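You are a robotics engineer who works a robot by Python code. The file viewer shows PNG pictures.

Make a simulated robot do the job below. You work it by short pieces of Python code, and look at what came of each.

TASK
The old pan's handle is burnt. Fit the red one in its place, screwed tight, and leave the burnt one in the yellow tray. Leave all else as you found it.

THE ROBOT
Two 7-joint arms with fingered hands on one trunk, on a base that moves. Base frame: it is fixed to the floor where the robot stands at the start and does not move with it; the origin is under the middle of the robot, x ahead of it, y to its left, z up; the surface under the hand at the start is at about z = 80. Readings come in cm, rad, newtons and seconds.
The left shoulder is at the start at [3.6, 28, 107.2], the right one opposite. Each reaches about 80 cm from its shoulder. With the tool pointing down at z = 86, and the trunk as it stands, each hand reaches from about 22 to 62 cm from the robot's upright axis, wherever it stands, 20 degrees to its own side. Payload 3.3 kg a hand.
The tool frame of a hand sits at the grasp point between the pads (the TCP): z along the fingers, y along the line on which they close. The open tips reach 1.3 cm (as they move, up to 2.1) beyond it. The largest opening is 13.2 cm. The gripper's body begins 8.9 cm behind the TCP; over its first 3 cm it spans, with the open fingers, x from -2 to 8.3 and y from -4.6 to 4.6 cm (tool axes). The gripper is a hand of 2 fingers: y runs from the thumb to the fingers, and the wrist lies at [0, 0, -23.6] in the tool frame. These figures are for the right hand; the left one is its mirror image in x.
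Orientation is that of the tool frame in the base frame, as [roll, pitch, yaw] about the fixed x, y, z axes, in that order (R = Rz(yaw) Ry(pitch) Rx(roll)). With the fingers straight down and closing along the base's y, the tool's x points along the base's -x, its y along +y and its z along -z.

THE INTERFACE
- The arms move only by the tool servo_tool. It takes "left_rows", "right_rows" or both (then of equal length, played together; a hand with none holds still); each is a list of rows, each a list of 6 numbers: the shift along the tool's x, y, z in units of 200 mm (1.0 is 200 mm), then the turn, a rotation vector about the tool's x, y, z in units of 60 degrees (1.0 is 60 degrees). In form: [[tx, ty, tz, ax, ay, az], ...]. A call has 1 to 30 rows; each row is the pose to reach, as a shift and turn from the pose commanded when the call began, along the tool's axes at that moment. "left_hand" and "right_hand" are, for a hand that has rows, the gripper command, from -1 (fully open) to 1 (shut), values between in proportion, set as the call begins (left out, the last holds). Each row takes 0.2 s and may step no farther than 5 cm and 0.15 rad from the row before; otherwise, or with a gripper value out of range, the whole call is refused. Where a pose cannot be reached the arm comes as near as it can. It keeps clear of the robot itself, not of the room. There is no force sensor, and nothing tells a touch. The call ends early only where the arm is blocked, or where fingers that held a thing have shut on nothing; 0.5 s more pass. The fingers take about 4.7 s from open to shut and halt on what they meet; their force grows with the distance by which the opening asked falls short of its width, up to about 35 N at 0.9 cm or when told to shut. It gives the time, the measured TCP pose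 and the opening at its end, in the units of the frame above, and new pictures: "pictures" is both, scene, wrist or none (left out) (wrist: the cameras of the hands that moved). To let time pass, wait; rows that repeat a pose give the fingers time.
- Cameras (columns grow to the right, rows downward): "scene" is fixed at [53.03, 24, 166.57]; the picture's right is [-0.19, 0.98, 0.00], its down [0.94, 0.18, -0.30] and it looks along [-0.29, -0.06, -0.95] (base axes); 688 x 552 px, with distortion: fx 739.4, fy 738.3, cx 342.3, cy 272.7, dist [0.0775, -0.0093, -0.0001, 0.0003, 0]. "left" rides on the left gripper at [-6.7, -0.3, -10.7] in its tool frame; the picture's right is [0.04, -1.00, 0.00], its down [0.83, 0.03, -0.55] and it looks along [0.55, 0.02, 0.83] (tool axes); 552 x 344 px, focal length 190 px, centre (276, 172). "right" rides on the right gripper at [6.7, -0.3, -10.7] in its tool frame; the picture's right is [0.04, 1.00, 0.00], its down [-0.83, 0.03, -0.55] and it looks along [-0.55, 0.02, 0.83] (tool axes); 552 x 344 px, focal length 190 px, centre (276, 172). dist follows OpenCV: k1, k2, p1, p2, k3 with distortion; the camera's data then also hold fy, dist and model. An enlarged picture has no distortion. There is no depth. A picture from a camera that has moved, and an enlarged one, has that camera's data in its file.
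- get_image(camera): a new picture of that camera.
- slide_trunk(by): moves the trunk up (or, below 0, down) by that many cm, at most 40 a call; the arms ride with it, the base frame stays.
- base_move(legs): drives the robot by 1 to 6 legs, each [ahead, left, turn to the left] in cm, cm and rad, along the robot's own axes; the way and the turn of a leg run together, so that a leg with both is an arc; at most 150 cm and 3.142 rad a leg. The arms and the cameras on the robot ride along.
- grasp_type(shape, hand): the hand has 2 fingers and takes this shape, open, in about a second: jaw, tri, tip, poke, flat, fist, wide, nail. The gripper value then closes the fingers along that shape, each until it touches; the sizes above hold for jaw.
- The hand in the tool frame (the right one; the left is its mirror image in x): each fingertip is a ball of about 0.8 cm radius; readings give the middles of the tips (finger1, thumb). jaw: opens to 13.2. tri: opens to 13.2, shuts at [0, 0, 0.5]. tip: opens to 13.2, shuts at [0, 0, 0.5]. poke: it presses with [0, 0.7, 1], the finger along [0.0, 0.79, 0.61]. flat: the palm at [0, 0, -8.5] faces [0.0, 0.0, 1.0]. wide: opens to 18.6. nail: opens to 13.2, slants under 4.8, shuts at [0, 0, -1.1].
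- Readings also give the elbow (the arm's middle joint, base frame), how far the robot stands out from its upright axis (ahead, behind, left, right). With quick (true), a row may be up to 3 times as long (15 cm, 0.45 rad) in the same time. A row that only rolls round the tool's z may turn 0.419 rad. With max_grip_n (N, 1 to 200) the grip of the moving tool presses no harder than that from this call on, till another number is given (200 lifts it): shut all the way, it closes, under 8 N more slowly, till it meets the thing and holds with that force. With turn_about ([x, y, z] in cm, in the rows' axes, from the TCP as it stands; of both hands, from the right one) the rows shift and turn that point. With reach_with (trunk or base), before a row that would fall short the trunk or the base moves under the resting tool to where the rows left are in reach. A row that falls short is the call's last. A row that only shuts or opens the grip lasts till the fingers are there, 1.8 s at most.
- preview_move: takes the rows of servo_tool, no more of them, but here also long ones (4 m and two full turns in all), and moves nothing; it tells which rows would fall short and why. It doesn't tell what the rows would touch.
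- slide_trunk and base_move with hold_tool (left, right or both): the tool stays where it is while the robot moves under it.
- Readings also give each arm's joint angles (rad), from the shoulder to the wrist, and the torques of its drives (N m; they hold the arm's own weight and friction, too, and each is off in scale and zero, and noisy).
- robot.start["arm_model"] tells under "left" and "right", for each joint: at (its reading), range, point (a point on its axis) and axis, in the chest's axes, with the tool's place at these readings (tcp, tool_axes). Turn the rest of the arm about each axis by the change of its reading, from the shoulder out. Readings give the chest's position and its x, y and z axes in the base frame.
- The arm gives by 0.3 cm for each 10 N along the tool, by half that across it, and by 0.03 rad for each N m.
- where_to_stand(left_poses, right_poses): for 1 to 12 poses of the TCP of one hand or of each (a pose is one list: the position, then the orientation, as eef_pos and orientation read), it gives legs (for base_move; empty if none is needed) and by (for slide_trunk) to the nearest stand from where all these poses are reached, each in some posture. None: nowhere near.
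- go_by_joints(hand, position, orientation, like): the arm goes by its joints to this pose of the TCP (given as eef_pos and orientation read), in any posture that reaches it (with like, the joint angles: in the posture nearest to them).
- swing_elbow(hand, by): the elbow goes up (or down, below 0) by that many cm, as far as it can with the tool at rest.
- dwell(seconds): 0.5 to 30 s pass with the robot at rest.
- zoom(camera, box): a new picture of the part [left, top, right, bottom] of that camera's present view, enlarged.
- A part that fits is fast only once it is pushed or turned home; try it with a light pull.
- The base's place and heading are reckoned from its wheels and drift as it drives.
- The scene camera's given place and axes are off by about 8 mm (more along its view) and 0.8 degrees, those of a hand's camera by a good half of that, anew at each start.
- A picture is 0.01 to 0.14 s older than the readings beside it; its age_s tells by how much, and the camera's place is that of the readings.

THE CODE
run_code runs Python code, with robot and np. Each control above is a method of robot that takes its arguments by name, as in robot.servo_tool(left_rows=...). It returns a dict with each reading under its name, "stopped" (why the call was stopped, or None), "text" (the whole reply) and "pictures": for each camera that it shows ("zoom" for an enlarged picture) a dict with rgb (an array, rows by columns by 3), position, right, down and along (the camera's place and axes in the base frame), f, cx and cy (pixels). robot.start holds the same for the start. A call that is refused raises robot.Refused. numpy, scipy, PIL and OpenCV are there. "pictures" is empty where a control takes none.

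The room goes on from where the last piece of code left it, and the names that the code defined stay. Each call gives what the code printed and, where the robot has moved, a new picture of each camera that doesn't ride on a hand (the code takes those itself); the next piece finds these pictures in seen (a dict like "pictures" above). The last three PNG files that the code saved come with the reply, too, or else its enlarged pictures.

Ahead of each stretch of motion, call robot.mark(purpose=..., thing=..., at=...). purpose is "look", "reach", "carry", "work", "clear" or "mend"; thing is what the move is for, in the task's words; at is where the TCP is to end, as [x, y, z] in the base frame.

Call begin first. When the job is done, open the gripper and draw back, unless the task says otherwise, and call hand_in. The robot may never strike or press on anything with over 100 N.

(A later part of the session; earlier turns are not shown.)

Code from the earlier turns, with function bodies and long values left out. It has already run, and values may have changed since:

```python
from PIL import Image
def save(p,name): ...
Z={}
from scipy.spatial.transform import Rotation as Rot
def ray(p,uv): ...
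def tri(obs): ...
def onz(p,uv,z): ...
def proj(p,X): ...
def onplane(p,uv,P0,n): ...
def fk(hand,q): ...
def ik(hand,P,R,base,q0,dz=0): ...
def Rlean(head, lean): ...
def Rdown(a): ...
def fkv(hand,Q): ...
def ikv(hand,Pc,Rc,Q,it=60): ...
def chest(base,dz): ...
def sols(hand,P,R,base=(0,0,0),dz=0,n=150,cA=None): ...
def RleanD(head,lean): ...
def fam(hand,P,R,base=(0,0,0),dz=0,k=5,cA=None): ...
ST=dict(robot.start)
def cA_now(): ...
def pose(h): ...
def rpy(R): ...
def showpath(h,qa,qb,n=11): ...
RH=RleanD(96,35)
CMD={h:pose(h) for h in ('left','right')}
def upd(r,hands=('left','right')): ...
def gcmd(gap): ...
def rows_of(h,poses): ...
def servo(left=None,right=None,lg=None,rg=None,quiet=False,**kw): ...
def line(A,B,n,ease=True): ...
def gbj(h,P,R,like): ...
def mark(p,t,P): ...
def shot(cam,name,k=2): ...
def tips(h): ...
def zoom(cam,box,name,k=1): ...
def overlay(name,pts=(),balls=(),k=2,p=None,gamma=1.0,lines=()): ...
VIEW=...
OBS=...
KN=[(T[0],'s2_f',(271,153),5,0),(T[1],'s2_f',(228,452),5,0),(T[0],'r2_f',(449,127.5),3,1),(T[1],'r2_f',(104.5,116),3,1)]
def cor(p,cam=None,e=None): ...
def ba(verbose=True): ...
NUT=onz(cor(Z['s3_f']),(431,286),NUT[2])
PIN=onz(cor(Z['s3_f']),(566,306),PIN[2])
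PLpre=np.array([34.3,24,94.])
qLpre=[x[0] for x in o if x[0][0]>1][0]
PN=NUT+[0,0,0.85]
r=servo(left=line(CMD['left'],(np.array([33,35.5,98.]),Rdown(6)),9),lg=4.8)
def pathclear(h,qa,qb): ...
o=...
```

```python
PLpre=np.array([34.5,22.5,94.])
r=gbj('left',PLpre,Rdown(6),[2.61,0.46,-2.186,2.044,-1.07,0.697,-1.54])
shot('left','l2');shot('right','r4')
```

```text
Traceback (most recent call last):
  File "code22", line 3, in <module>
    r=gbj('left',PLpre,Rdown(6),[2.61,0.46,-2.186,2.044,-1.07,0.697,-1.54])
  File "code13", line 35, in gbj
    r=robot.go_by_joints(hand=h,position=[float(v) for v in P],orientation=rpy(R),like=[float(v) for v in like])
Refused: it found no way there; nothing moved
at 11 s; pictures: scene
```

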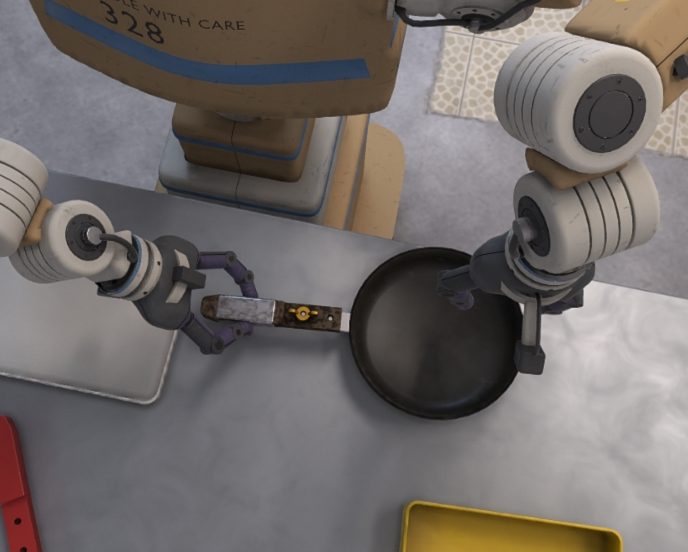

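```python
done=False
for P in ([34.8,17.5,93],[35,22,98],[36,26,96],[36,26,101],[38,30,98],[40,33,100]):
    o=fam('left',P,Rdown(6),cA=cA_now(),k=0);q=[x[0] for x in o if x[0][0]>1][0]
    pc=pathclear('left',np.array(ST['left_joint angles']),q);print(P,q,pc)
    if pc[1]<1.0:continue
    try:
        r=gbj('left',np.array(P,float),Rdown(6),q);done=True;break
    except robot.Refused as e:print('  refused',e)
if done:shot('left','l2');shot('right','r4')
```

```text
[34.8, 17.5, 93] [ 2.538  0.327 -2.114  1.993 -1.026  0.679 -1.416] (np.float64(90.3), np.float64(0.7))
[35, 22, 98] [ 2.685  0.414 -2.184  1.94  -1.126  0.824 -1.621] (np.float64(91.9), np.float64(4.5))
  refused it found no way there; nothing moved
[36, 26, 96] [ 2.657  0.504 -2.258  1.953 -1.154  0.75  -1.736] (np.float64(90.0), np.float64(6.6))
  refused it found no way there; nothing moved
[36, 26, 101] [ 2.751  0.446 -2.264  1.826 -1.253  0.899 -1.865] (np.float64(91.7), np.float64(7.3))
  refused it found no way there; nothing moved
[38, 30, 98] [ 2.685  0.518 -2.348  1.797 -1.251  0.802 -1.982] (np.float64(89.1), np.float64(9.3))
  refused it found no way there; nothing moved
[40, 33, 100] [ 2.707 -0.261  2.41   1.666  1.039  0.96  -1.117] (np.float64(79.5), np.float64(19.7))
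  refused it found no way there; nothing moved
at 11 s; pictures: scene
```

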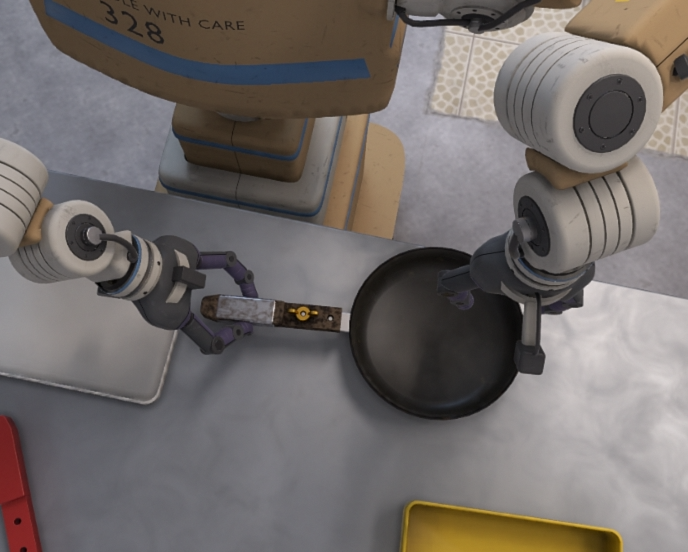

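```python
done=False
for P in ([34.8,18.5,95],[35,20,99],[35,20,104]):
    try:
        r=robot.go_by_joints(hand='left',position=P,orientation=rpy(Rdown(6)));CMD['left']=(np.array(P,float),Rdown(6));upd(r);done=True;break
    except robot.Refused as e:print(P,'refused',e)
if done:shot('left','l2');shot('right','r4')
else:
    showpath('left',np.array(ST['left_joint angles']),np.array([2.61,0.46,-2.186,2.044,-1.07,0.697,-1.54]))
    r=robot.where_to_stand(left_poses=[[*map(float,PN),*rpy(Rdown(a))] for a in (6,96,186)],right_poses=[[*map(float,CMD['right'][0]),*rpy(RH)]]);print(r['text'])
    shot('right','r4')
```

```text
[34.8, 18.5, 95] refused it found no way there; nothing moved
[35, 20, 99] refused it found no way there; nothing moved
[35, 20, 104] refused it found no way there; nothing moved
  tcp [33. 35. 98.] z [ 0. -0. -1.] wrist [ 33.  35. 122.] elbow [ 12.  44. 130.]
  tcp [32. 40. 99.] z [ 0.12 -0.16 -0.98] wrist [ 29.  44. 122.] elbow [  6.  49. 127.]
  tcp [31. 42. 98.] z [ 0.22 -0.35 -0.91] wrist [ 25.  50. 119.] elbow [  2.  53. 122.]
  tcp [31. 40. 96.] z [ 0.26 -0.54 -0.8 ] wrist [ 25.  52. 115.] elbow [  1.  56. 116.]
  tcp [32. 35. 94.] z [ 0.23 -0.69 -0.68] wrist [ 27.  51. 110.] elbow [  4.  57. 110.]
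  tcp [33. 29. 94.] z [ 0.12 -0.79 -0.6 ] wrist [ 31.  47. 108.] elbow [  9.  57. 107.]
  tcp [33. 22. 94.] z [-0.03 -0.81 -0.59] wrist [ 34.  41. 108.] elbow [ 15.  55. 107.]
  tcp [32. 17. 94.] z [-0.16 -0.72 -0.67] wrist [ 36.  35. 110.] elbow [ 20.  52. 110.]
  tcp [32. 16. 93.] z [-0.21 -0.55 -0.81] wrist [ 36.  29. 113.] elbow [ 23.  48. 115.]
  tcp [32. 17. 93.] z [-0.15 -0.3  -0.94] wrist [ 36.  24. 115.] elbow [ 23.  44. 122.]
  tcp [35. 22. 94.] z [-0.   -0.01 -1.  ] wrist [ 35.  22. 118.] elbow [ 20.  39. 129.]
legs: []
by: 0.0
at 11 s; pictures: scene, r4.png
```

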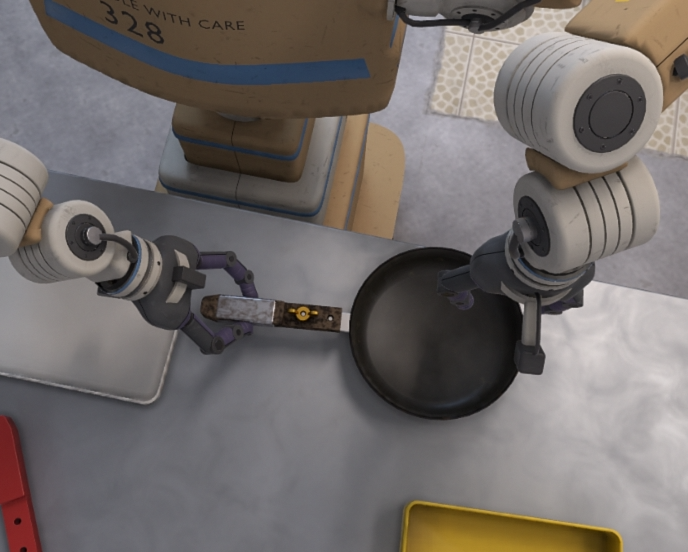

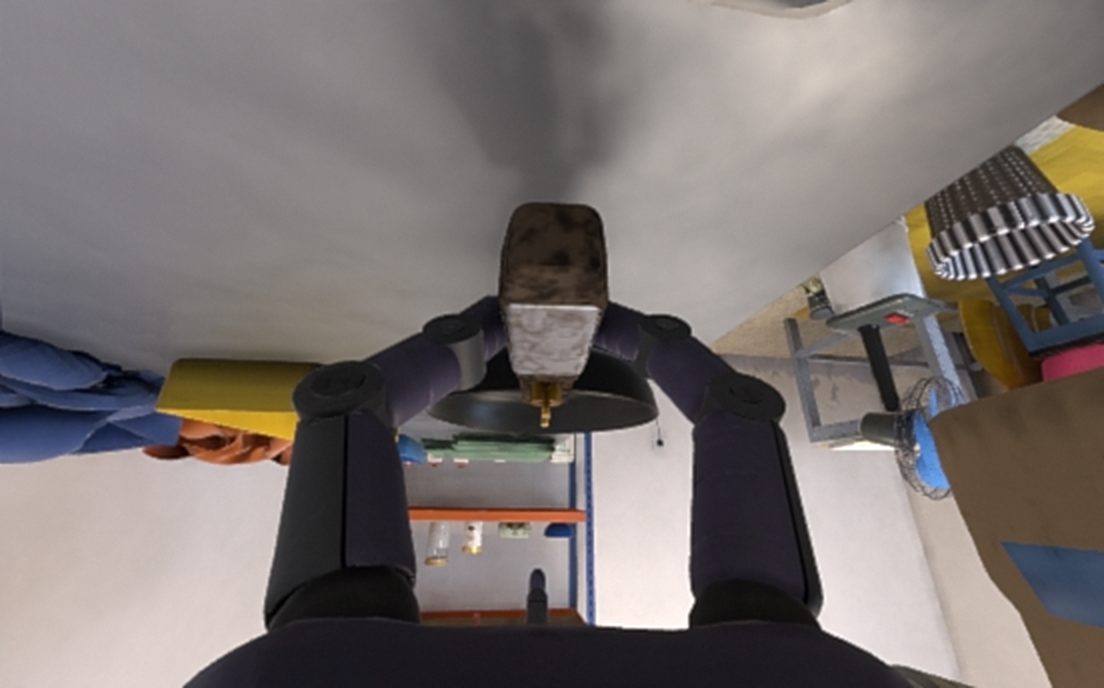

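```python
qa=np.array(ST['left_joint angles']);qb=np.array([2.61,0.46,-2.186,2.044,-1.07,0.697,-1.54])
def fkw(h,q):
    c,A=cA_now();p,r,_,_=fkv(h,np.array([q]));return A@p[0]+c,Rot.from_matrix(A@r[0]).as_matrix()
done=False
for s in (0.8,0.65,0.55,0.45,0.3):
    q=qa+(qb-qa)*s;P,R=fkw('left',q)
    try:
        r=gbj('left',P,R,q);done=True;print('went to',s);break
    except robot.Refused as e:print(s,'refused',e)
```

```text
t 14.9 stopped None
left [31.44 15.58 93.33] dP [-0.07 -0.05 -0.09] dR [-0.1  0.4  0.1] gap 4.84 tips [[0.01, 3.19, 0.46], [0.01, -3.26, 0.41]]
   q [2.019, 0.869, -1.578, 2.047, -1.127, 0.719, -1.627] tau [11.72, -2.09, 5.7, -1.48, 0.68, 0.14, 0.07]
went to 0.8
at 15 s; pictures: scene
```

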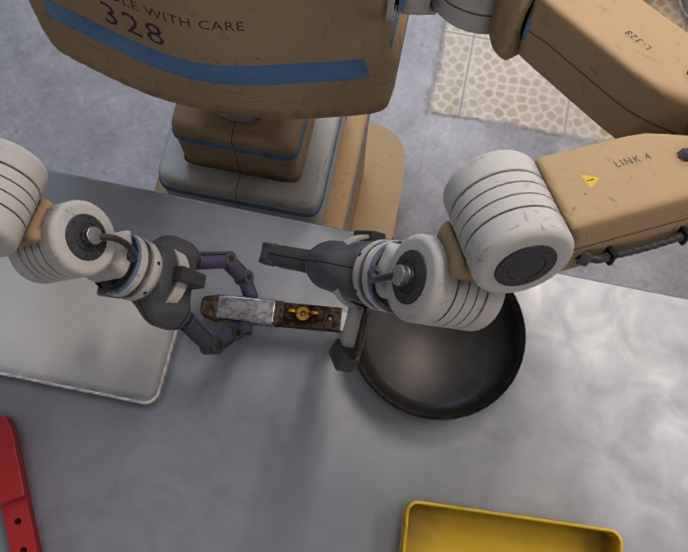

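```python
r=robot.preview_move(left_rows=rows_of('left',line(CMD['left'],(PN+[0,0,2.5],Rdown(6)),7)+[(PN,Rdown(6)),(PN,Rdown(66)),(PN,Rdown(126)),(PN,Rdown(186)),(PN,Rdown(220))]));print(r['text'])
shot('left','l2');shot('right','r4')
```

```text
left hand would fall short: row 11, 12 (row 11: joint 3, 7 at its end (1 is at the shoulder); short by 0.1 cm and 1.553 rad; another posture of the arm reaches the last pose; with reach_with the robot looks for a place from which the rows are in reach)
left fingertips at the last pose, as now bent (base frame): [[36.9, 14.0, 86.2], [32.8, 18.9, 86.3]]
at 15 s; pictures: scene, l2.png, r4.png
```

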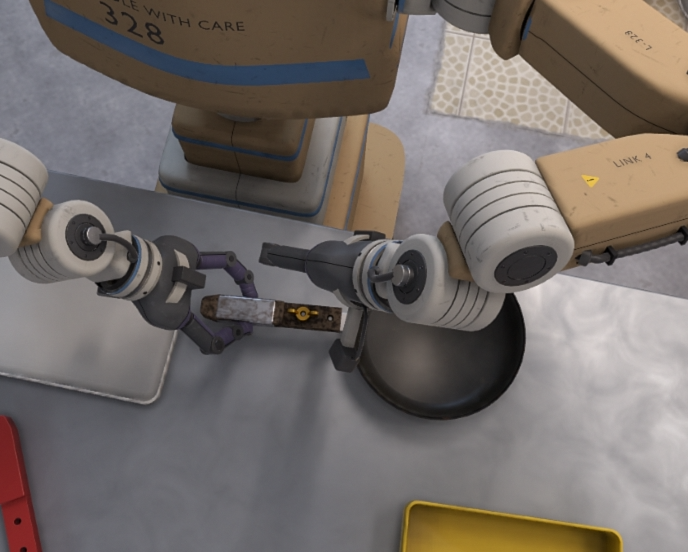

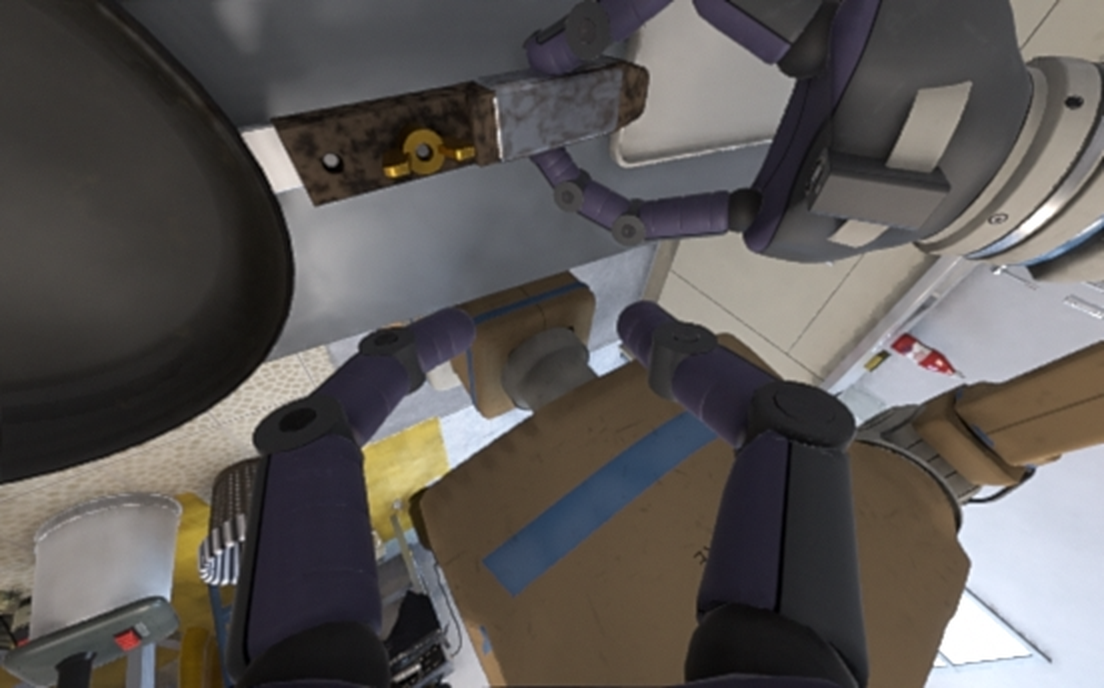

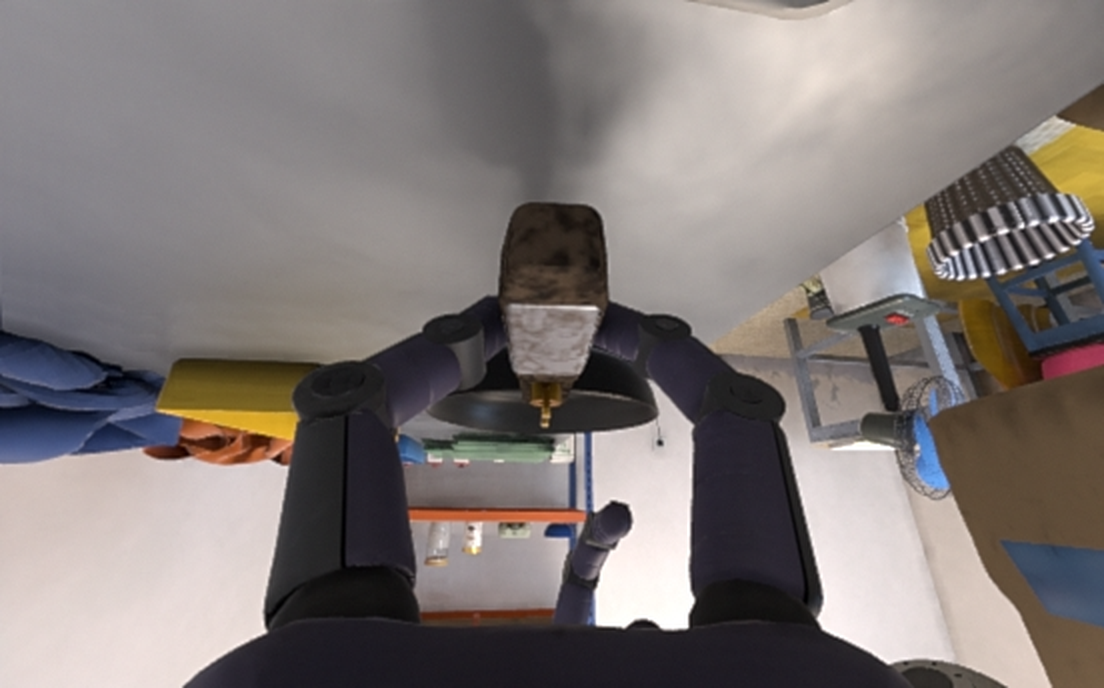

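```python
def rows_of(h,poses):
    P0,R0=CMD[h];out=[];prev=np.zeros(3)
    for P,R in poses:
        rv=Rot.from_matrix(R0.T@R).as_rotvec();n=np.linalg.norm(rv)
        if n>1e-6:
            alt=rv*(1-2*np.pi/n)
            if np.linalg.norm(alt-prev)<np.linalg.norm(rv-prev):rv=alt
        prev=rv;out.append([float(v) for v in np.r_[R0.T@(np.array(P)-P0)/20,rv/(np.pi/3)]])
    return out
r=robot.preview_move(left_rows=rows_of('left',line(CMD['left'],(PN+[0,0,2.5],Rdown(6)),7)+[(PN,Rdown(a)) for a in (6,66,126,186,220)]));print(r['text'])
Pr,Rr_=pose('right')
for uv,yy in [((808,212),1),((830,165),-1),((950,190),-1),((930,232),1)]:
    X=onplane(cor(Z['l2'],'left'),np.array(uv)/2,Pr+Rr_[:,1]*yy,Rr_[:,1]);print(X,Rr_.T@(X-Pr),np.linalg.norm((X-NUT)[:2]))
zoom('left',[160,48,252,105],'l2_n');overlay('l2_n',[NUT,PIN],p=cor(Z['l2_n']))
```

```text
every row is in reach
left fingertips at the last pose, as now bent (base frame): [[36.9, 14.0, 86.2], [32.8, 18.9, 86.3]]
[34.924  6.482 95.091] [ -3.15    1.    -10.362] 9.91876243079317
[36.793  7.824 95.448] [ -4.288  -1.    -10.006] 8.798175141575355
[36.922  6.704 98.019] [ -4.846  -1.    -12.758] 9.91954009640611
[35.152  4.45  97.968] [ -3.132   1.    -13.891] 11.954780076646138
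at 15 s; pictures: scene, l2_n.png
```

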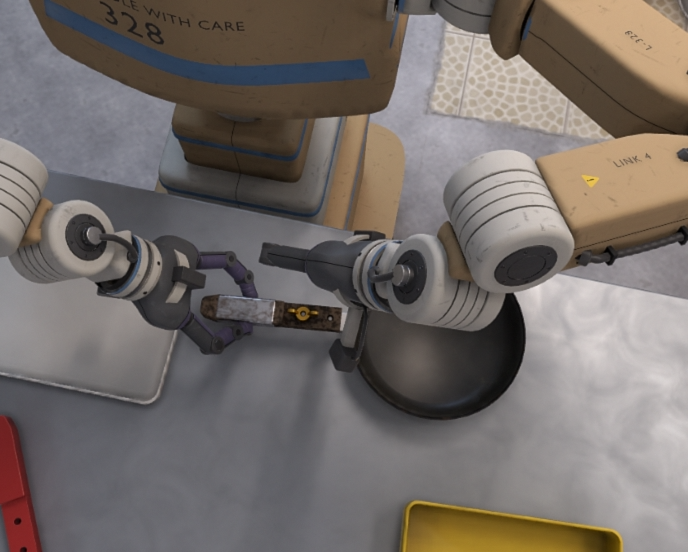

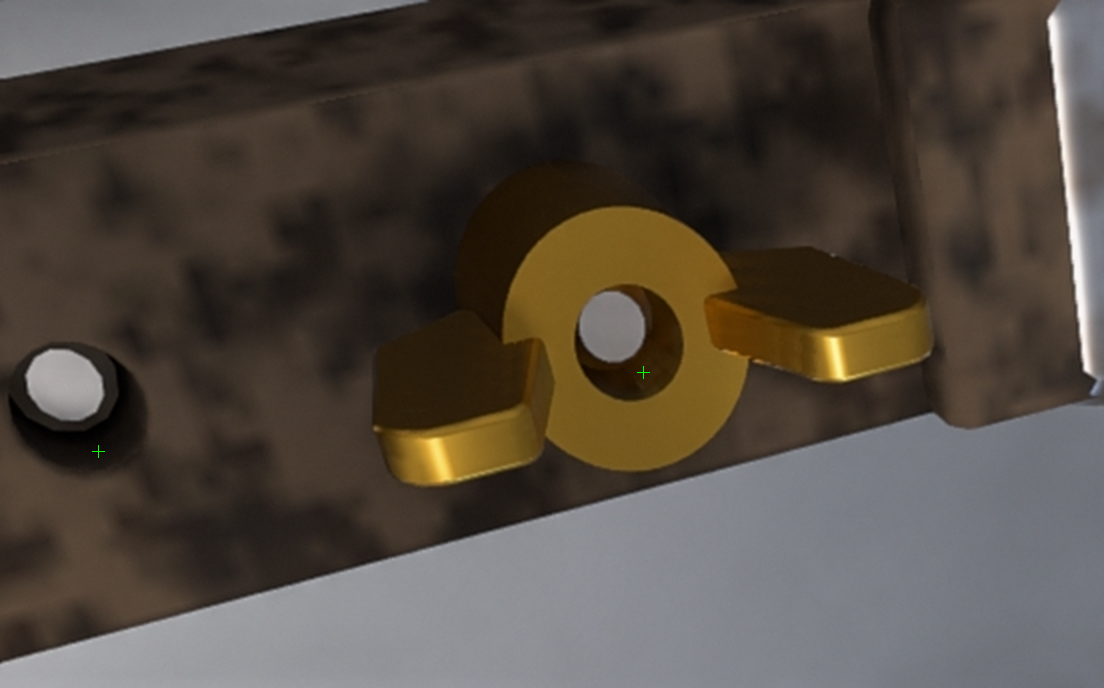

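```python
def curve(A,via,B,n,rot_end=1.0):
    # Bezier from A through the pull of 'via' points to B; the turn is done at rot_end of the way
    (P0,R0),(P1,R1)=A,B;rv=Rot.from_matrix(R1@R0.T).as_rotvec();C=[np.array(P0,float)]+[np.array(v,float) for v in via]+[np.array(P1,float)];out=[]
    for i in range(1,n+1):
        t=i/n;s=0.5*t+0.5*t*t*(3-2*t);c=C
        while len(c)>1:c=[a+(b-a)*s for a,b in zip(c,c[1:])]
        out.append((c[0],Rot.from_rotvec(rv*min(1,s/rot_end)).as_matrix()@R0))
    return out
r=servo(left=curve(CMD['left'],[[34,18.3,91.5]],(NUT+[0.1,0.1,2.8],Rdown(6.5)),9))
zoom('left',[205,95,345,182],'l3');overlay('l3',[NUT,PIN],tips('left'),p=cor(Z['l3']),gamma=0.7)
zoom('right',[227,180,319,237],'r5');overlay('r5',[NUT],tips('left'),p=cor(Z['r5']),gamma=0.7)
```

```text
t 17.2 stopped None
left [34.99 16.49 88.75] dP [ 0.06 -0.01  0.12] dR [-0.2 -0.1 -0.2] gap 4.84 tips [[0.01, 3.19, 0.46], [0.01, -3.26, 0.41]]
   q [2.281, 0.36, -1.899, 2.016, -1.227, 0.49, -1.388] tau [11.34, -0.51, 4.58, -2.84, 0.1, -0.09, 0.0]
at 17 s; pictures: scene, l3.png, r5.png
```

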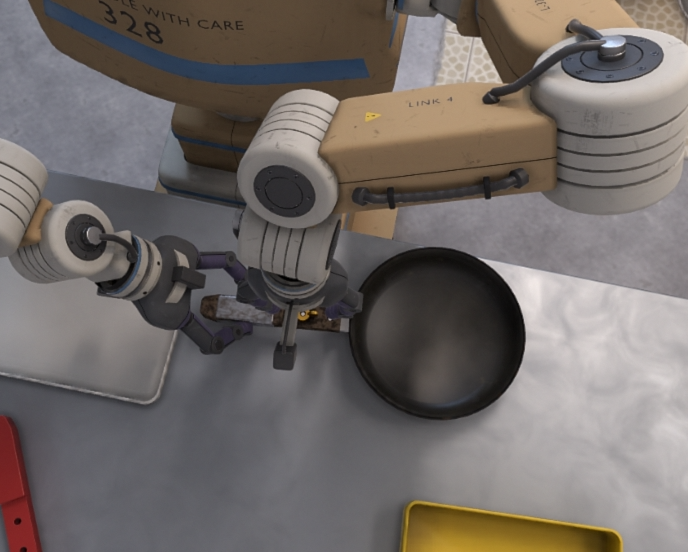

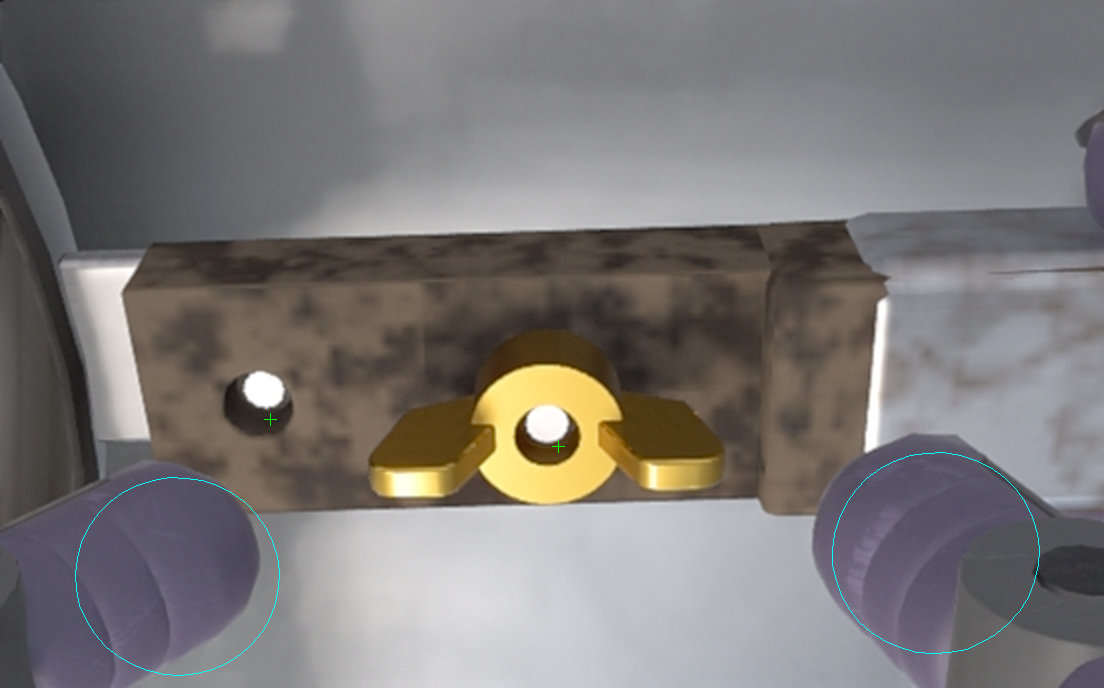

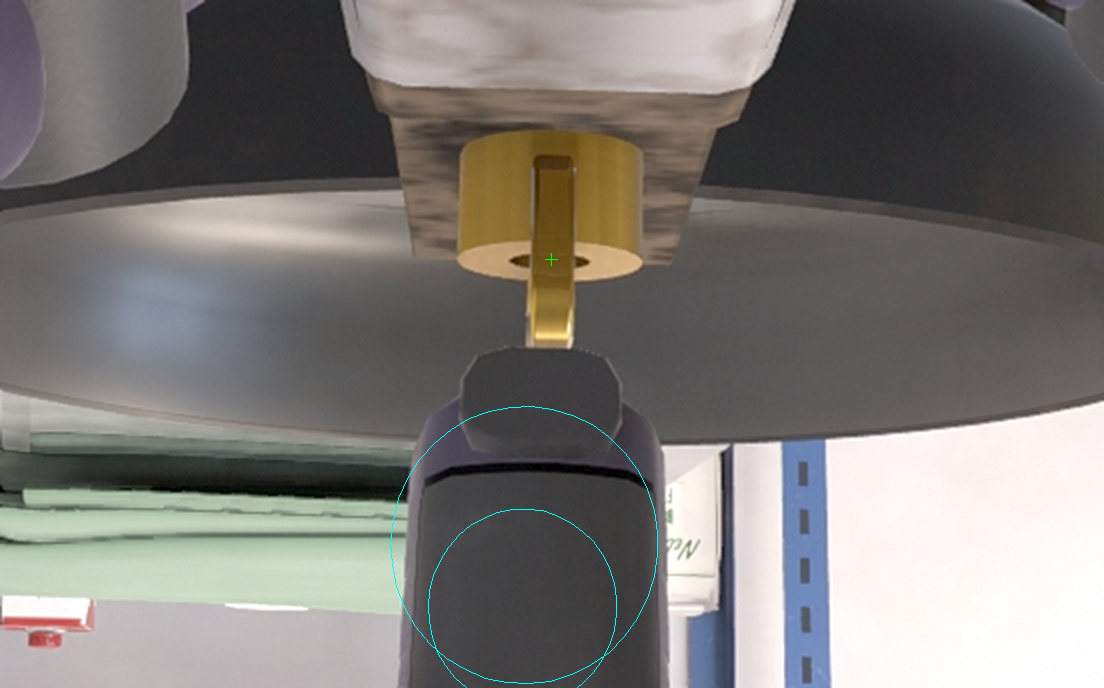

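```python
VIEW.update({'s3_f':('scene',0),'r3_n':('right',5),'l2_n':('left',6),'l3':('left',7),'r5':('right',5)})
OBS+=[('nutB','s3_f',(431,286),1.5),('pinB','s3_f',(566,306),1.5),('nutB','r3_n',(283,177),1.5),('nutB','l2_n',(314.5,171.5),1.5),('pinB','l2_n',(39,204),1.5),('nutB','l3',(273.7,217),1),('pinB','l3',(129,201.5),1),
 ('cfB','l3',(62,146),1),('cfB','r3_n',(181,176),1.5),('cfB','s3_f',(612,369),1.5)]
T=tips('left');KN+=[(T[0],'l3',(79,281),2.5,1),(T[1],'l3',(458.5,271),2.5,1)]
PT=ba();NUT=PT['nutB'];PIN=PT['pinB'];u=PIN-NUT;u[2]=0;u/=np.linalg.norm(u);w=np.array([u[1],-u[0],0]);print(np.degrees(np.arctan2(u[1],u[0])))
p=cor(Z['l3']);off=proj(p,NUT)-[273.7,217];print(off)
for uv in [(685,401),(722,447),(712,459),(645,461),(602,422),(408,409),(370,459),(383,469),(447,468),(492,425)]:
    X=onplane(p,np.array(uv)/2+off,NUT+0.16*w,w);print(uv,round((X-NUT)@u,2),round(X[2]-PIN[2],2))
a=onz(p,np.array([680,475])/2+off,86.8);b=onz(p,np.array([415,483])/2+off,86.8);print('wing dir',np.degrees(np.arctan2(*(b-a)[[1,0]])))
p=cor(Z['r5'])
print('sleeve front top',onplane(p,(280,46),NUT-3.15*u,u),'step',onplane(p,(280,61),NUT-2.2*u,u))
zoom('scene',[255,280,355,360],'s5')
```

```text
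scene [-0.033  0.382  1.673] [-0.527  0.184 -0.577]
left [ 0.327 -0.06   0.252] [ 0.14  -0.136 -0.246]
right [ 0.07   0.084 -0.254] [-0.14   0.018  0.078]
c_far [35.734 20.304 84.913] [0.043 0.045 0.065]
c_near [33.174 19.992 84.915] [0.043 0.044 0.066]
cfB [35.668 20.672 84.936] [0.045 0.048 0.07 ]
nut [34.888 15.954 85.841] [0.038 0.044 0.059]
nutB [34.838 16.359 85.834] [0.04  0.04  0.059]
pin [34.554 18.955 84.895] [0.043 0.046 0.074]
pinB [34.503 19.377 84.885] [0.057 0.042 0.121]
rh1 [61.592 -8.523 81.355] [0.17  0.157 0.292]
rh2 [64.153 -7.009 81.312] [0.178 0.156 0.294]
ty [50.378 52.548 84.039] [0.191 0.277 0.362]
max res 1.6734822816473296 cost 12.544622596185755
96.34216908218005
[-0.021  0.591]
(685, 401) -1.39 0.64
(722, 447) -1.67 1.66
(712, 459) -1.55 1.89
(645, 461) -0.93 1.89
(602, 422) -0.54 1.05
(408, 409) 1.4 0.61
(370, 459) 1.67 1.67
(383, 469) 1.53 1.88
(447, 468) 0.92 1.9
(492, 425) 0.54 1.03
wing dir 96.1631373722035
sleeve front top [35.183 13.228 85.361] step [35.063 14.171 85.305]
at 17 s; pictures: s5.png
```

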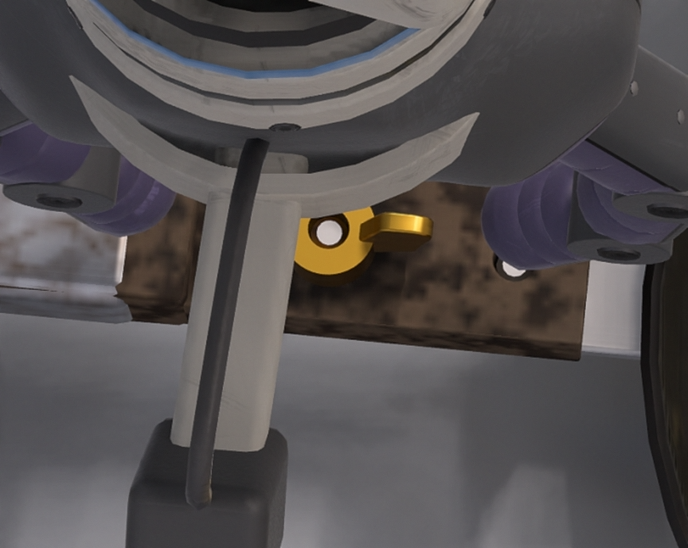

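```python
p=cor(Z['r5']);Pl,Rl=pose('left')
for rr in (2.6,3.0,3.4):print(rr,Pl[2]-onplane(p,(270,173.5),Pl-rr*u,u)[2])
for rr in (2.9,3.15,3.4):print('sleeve',rr,onplane(p,(280,46),NUT-rr*u,u)[2])
p=cor(Z['l3'])
for uv,z in [((880,380),85.3),((770,380),85.25),((762,380),84.9)]:print((onz(p,np.array(uv)/2,z)-NUT)@u)
print('side',[onplane(p,np.array(uv)/2,NUT+ww*w,w)[2] for uv,ww in [((500,233),1.3),((500,279),1.3),((820,222),1.4),((820,275),1.4),((960,210),1.45),((960,275),1.45)]])
p=cor(Z['s2_f']);P_,R_=Z['s2_f']['poses']['right']
for uv,xx in [((318,155),-0.3),((314,168),-0.2),((270,196),0),((295,190),0),((271,455),0),((270,485),-0.2),((254,60),-1.0),((183,466),-1.0)]:
    print(uv,R_.T@(onplane(p,uv,P_+R_[:,0]*xx,R_[:,0])-P_))
```

```text
2.6 1.771934925475449
3.0 1.6999655254020354
3.4 1.627996125328636
sleeve 2.9 85.28750483085314
sleeve 3.15 85.36148925450398
sleeve 3.4 85.4354736781548
-3.3678909888824693
-2.2648887511300586
-2.2288070551674766
side [np.float64(83.61349545144931), np.float64(84.9547326694831), np.float64(83.92015043543448), np.float64(85.41165451390708), np.float64(83.85226908342436), np.float64(85.66761309479293)]
(318, 155) [-0.3    3.253  1.452]
(314, 168) [-0.2    3.004  1.493]
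(270, 196) [0.    2.184 0.583]
(295, 190) [0.    2.496 1.252]
(271, 455) [-0.    -2.797  1.6  ]
(270, 485) [-0.2  -3.43  1.48]
(254, 60) [-1.     4.291 -1.379]
(183, 466) [-1.    -3.806 -1.718]
at 17 s; pictures: none, as the robot has not moved
```

```python
PN=np.array([34.84,16.36,86.8])
r=servo(left=line(CMD['left'],(PN,Rdown(6.4)),4),lg=4.4)
def look(n,gam=0.7):
    a=zoom('left',[205,105,345,192],n+'_l');b=zoom('right',[217,170,329,240],n+'_r');c=zoom('scene',[245,268,360,360],n+'_s')
    g=lambda x:(255*(x/255.)**gam).astype('uint8')
    im=Image.new('RGB',(552+688,688));im.paste(Image.fromarray(g(a['rgb'])),(0,0));im.paste(Image.fromarray(g(b['rgb'])),(0,344));im.paste(Image.fromarray(g(c['rgb'])),(552,0))
    import os
    for s in '_l','_r','_s':os.remove(n+s+'.png')
    im.save(n+'.png')
look('a0')
P,R=pose('left')
if abs(P[2]-86.88)<0.12 and np.linalg.norm(P[:2]-[34.88,16.35])<0.12:
    r=servo(left=[CMD['left']],lg=0,max_grip_n=25);look('a1')
```

```text
t 18.4 stopped None
left [34.9  16.2  86.82] dP [ 0.06 -0.16  0.02] dR [-0.4 -0.2 -0.1] gap 4.4 tips [[-0.04, 3.05, 0.52], [0.02, -3.01, 0.42]]
   q [2.234, 0.353, -1.911, 2.028, -1.208, 0.433, -1.368] tau [11.12, 0.4, 4.25, -1.54, 0.08, 0.15, 0.04]
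at 18 s; pictures: scene, a0.png
```

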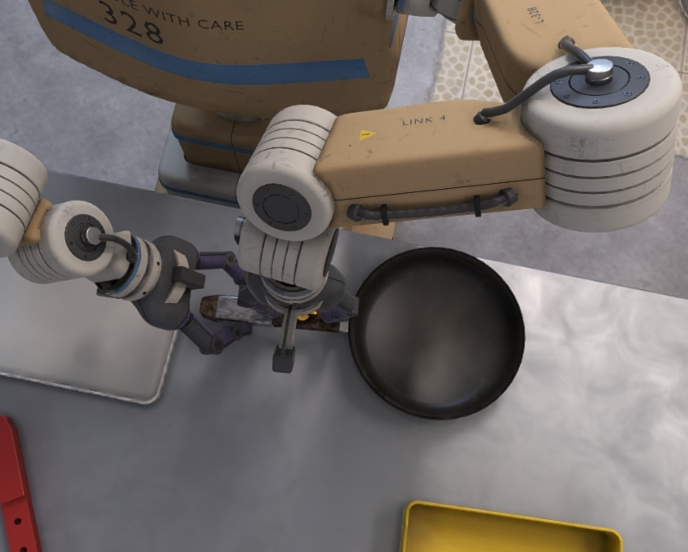

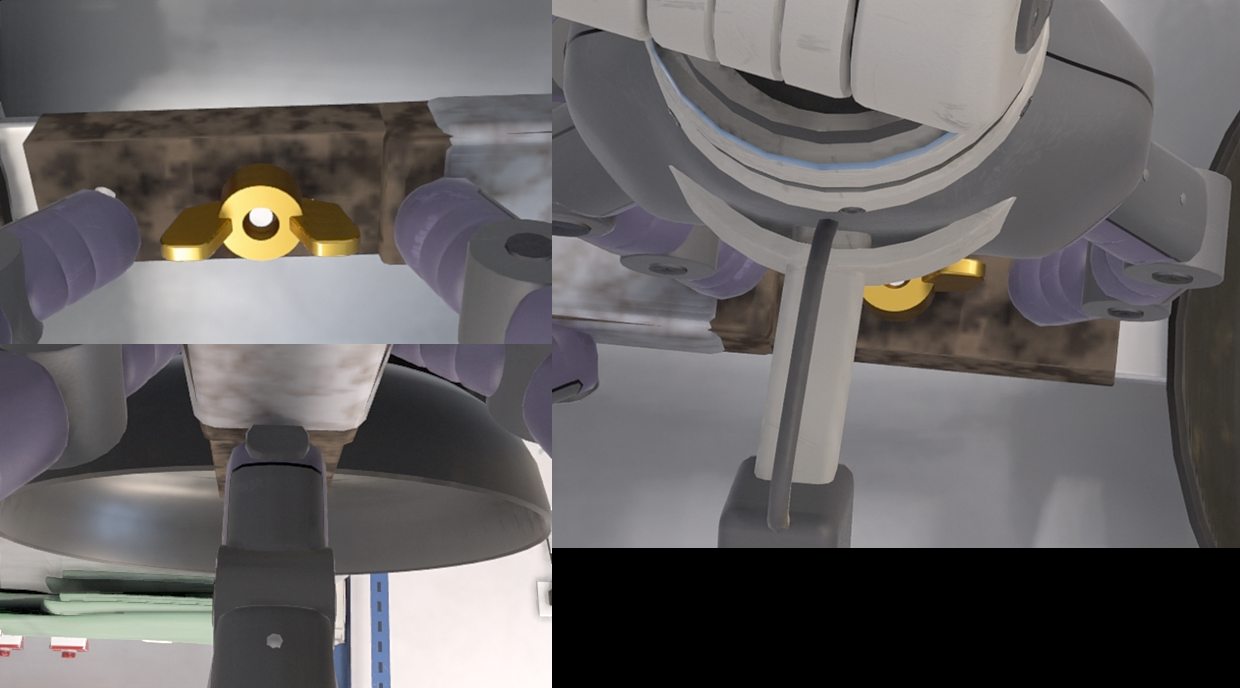

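```python
PN=np.array([34.83,16.42,86.85])
r=servo(left=[(PN,Rdown(6.4))],lg=0,max_grip_n=25);look('a1')
```

```text
t 19.8 stopped None
left [34.82 16.4  86.86] dP [-0.01 -0.02  0.01] dR [-0.4 -0.  -0.1] gap 2.94 tips [[-0.03, 2.22, 0.51], [0.02, -2.22, 0.32]]
   q [2.234, 0.354, -1.913, 2.028, -1.208, 0.435, -1.372] tau [11.69, 0.49, 4.37, -1.71, -0.32, 0.11, 0.06]
at 20 s; pictures: scene, a1.png
```

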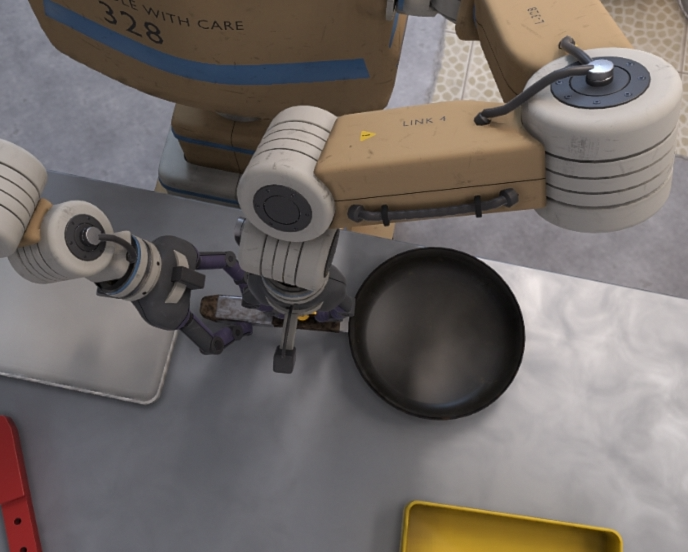

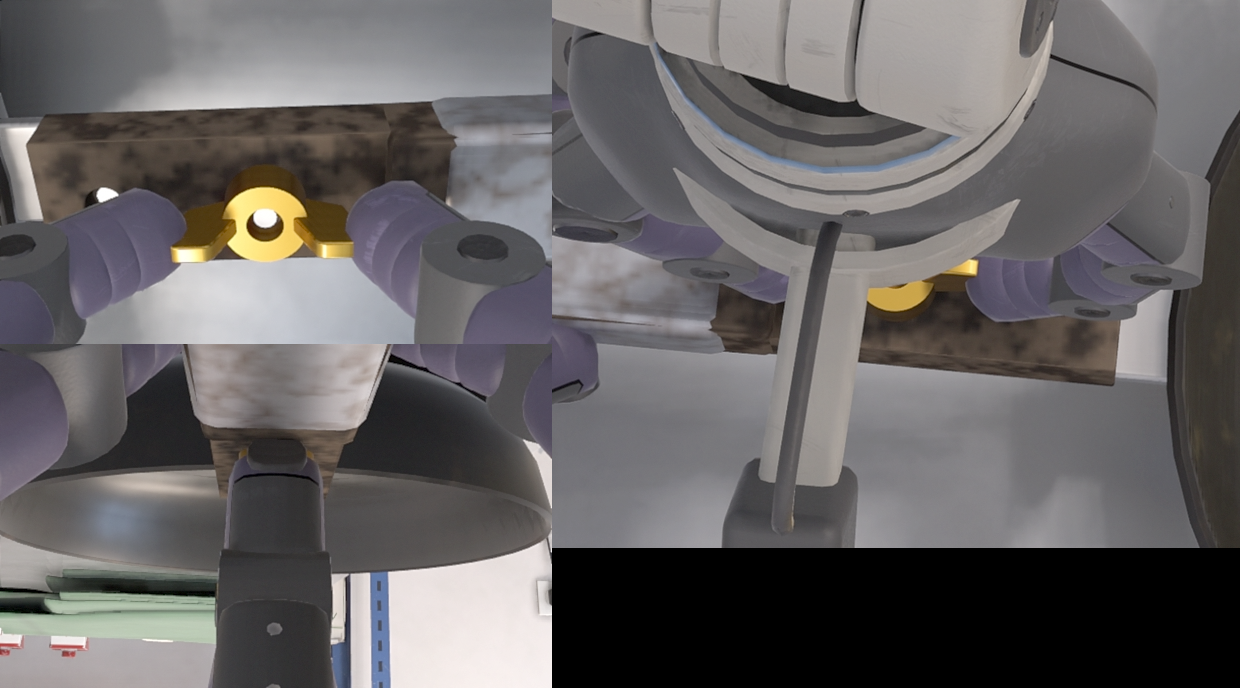

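```python
mark('work','wing nut',PN)
def turn(a0,a1,P0,P1,step=22):
    n=int(np.ceil(abs(a1-a0)/step));return [(np.array(P0)+(np.array(P1)-P0)*i/n,Rdown(a0+(a1-a0)*i/n)) for i in range(1,n+1)]
r=servo(left=turn(6.4,36.4,PN,PN,7.5));look('a2')
```

```text
t 21.0 stopped None
left [34.84 16.47 86.91] dP [0.01 0.05 0.06] dR [-0.2  0.2  0. ] gap 2.93 tips [[-0.08, 2.13, 0.49], [0.02, -2.22, 0.32]]
   q [2.253, 0.353, -1.93, 2.032, -1.19, 0.449, -0.845] tau [12.18, 0.29, 4.01, -2.36, -0.74, 0.26, 0.12]
at 21 s; pictures: scene, a2.png
```

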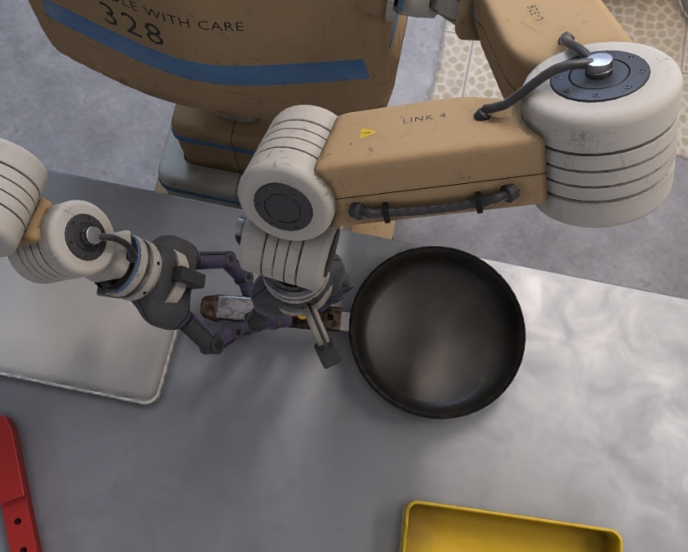

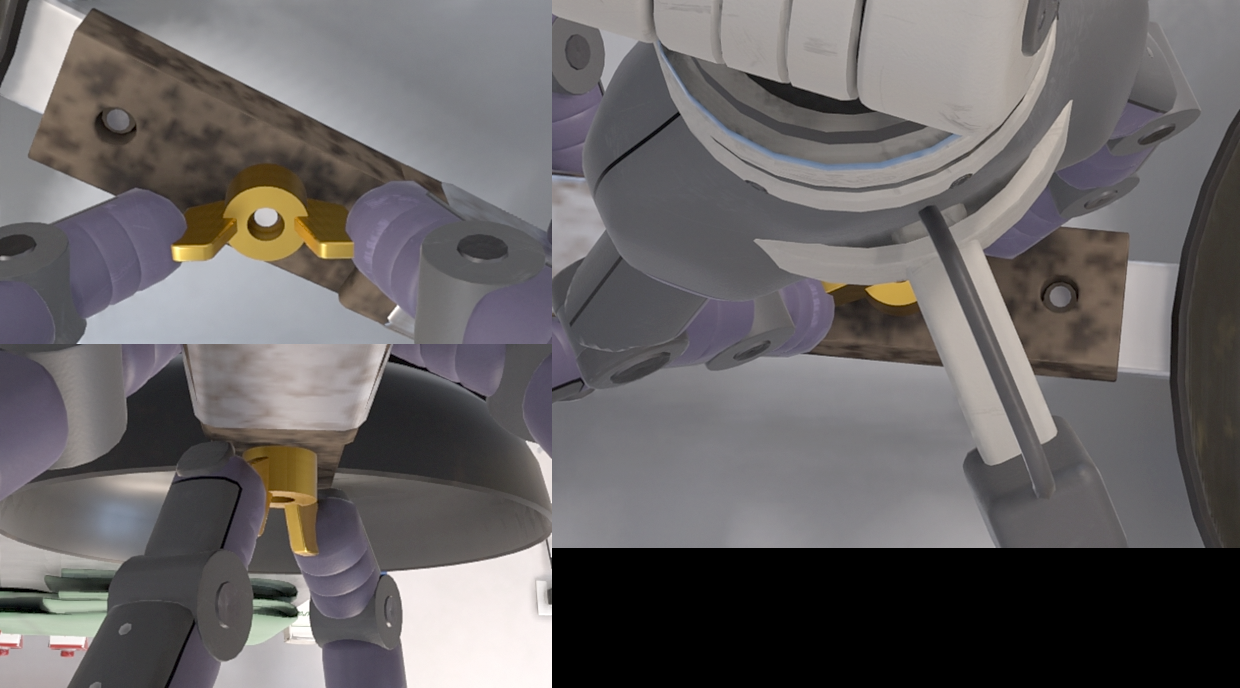

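```python
P1=np.array([34.83,16.40,86.95])
try:
    r=servo(left=turn(36.4,226.4,PN,P1,22))
except robot.Refused as e:
    print(e)
look('a3')
```

```text
t 23.9 stopped None
left [34.88 16.38 86.87] dP [ 0.05 -0.02 -0.08] dR [-0.3  0.1 -0.2] gap 2.91 tips [[-0.08, 2.13, 0.49], [0.02, -2.22, 0.32]]
   q [2.244, 0.353, -1.923, 2.03, -1.196, 0.442, 2.47] tau [13.57, 1.22, 5.05, -2.82, -0.28, 0.24, 0.05]
at 24 s; pictures: scene, a3.png
```

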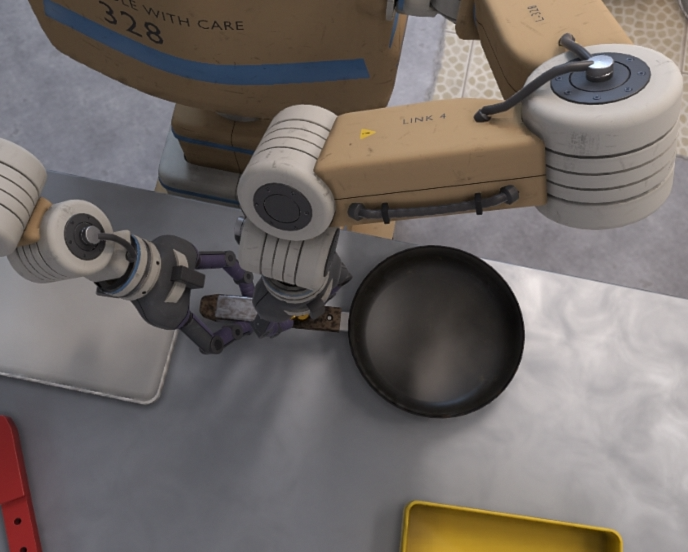

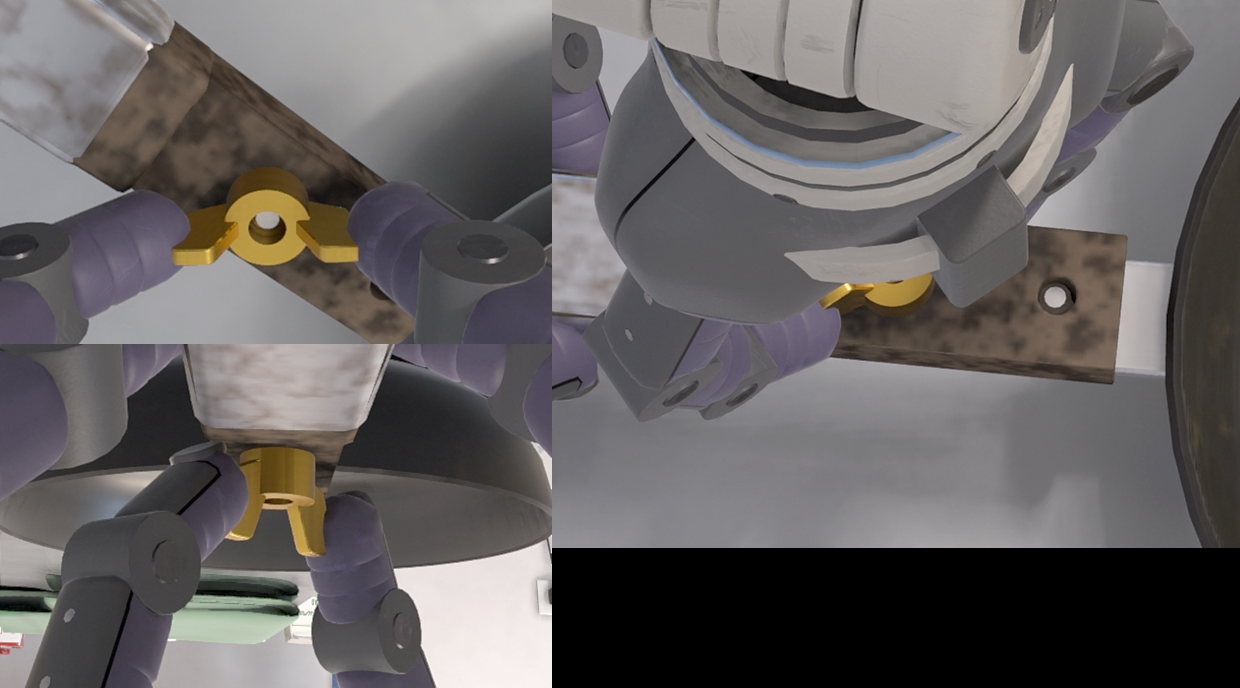

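```python
zoom('right',[242,182,302,220],'a3_n',2)
zoom('left',[243,140,303,178],'a3_ln',2)
Image.fromarray(Z['r3_n']['rgb']).resize((1104,688),Image.LANCZOS).save('r3_n.png')
print(pose('right')[0],Z['r3_n']['position'],Z['a3_n']['position'],ST['right_joint torques'])
```

```text
[35.47  9.94 84.91] [37.04 -1.38 89.62] [37.03 -1.5  89.77] [14.32, 1.63, 4.82, -1.99, 0.5, -0.12, -0.03]
at 24 s; pictures: a3_n.png, a3_ln.png, r3_n.png
```

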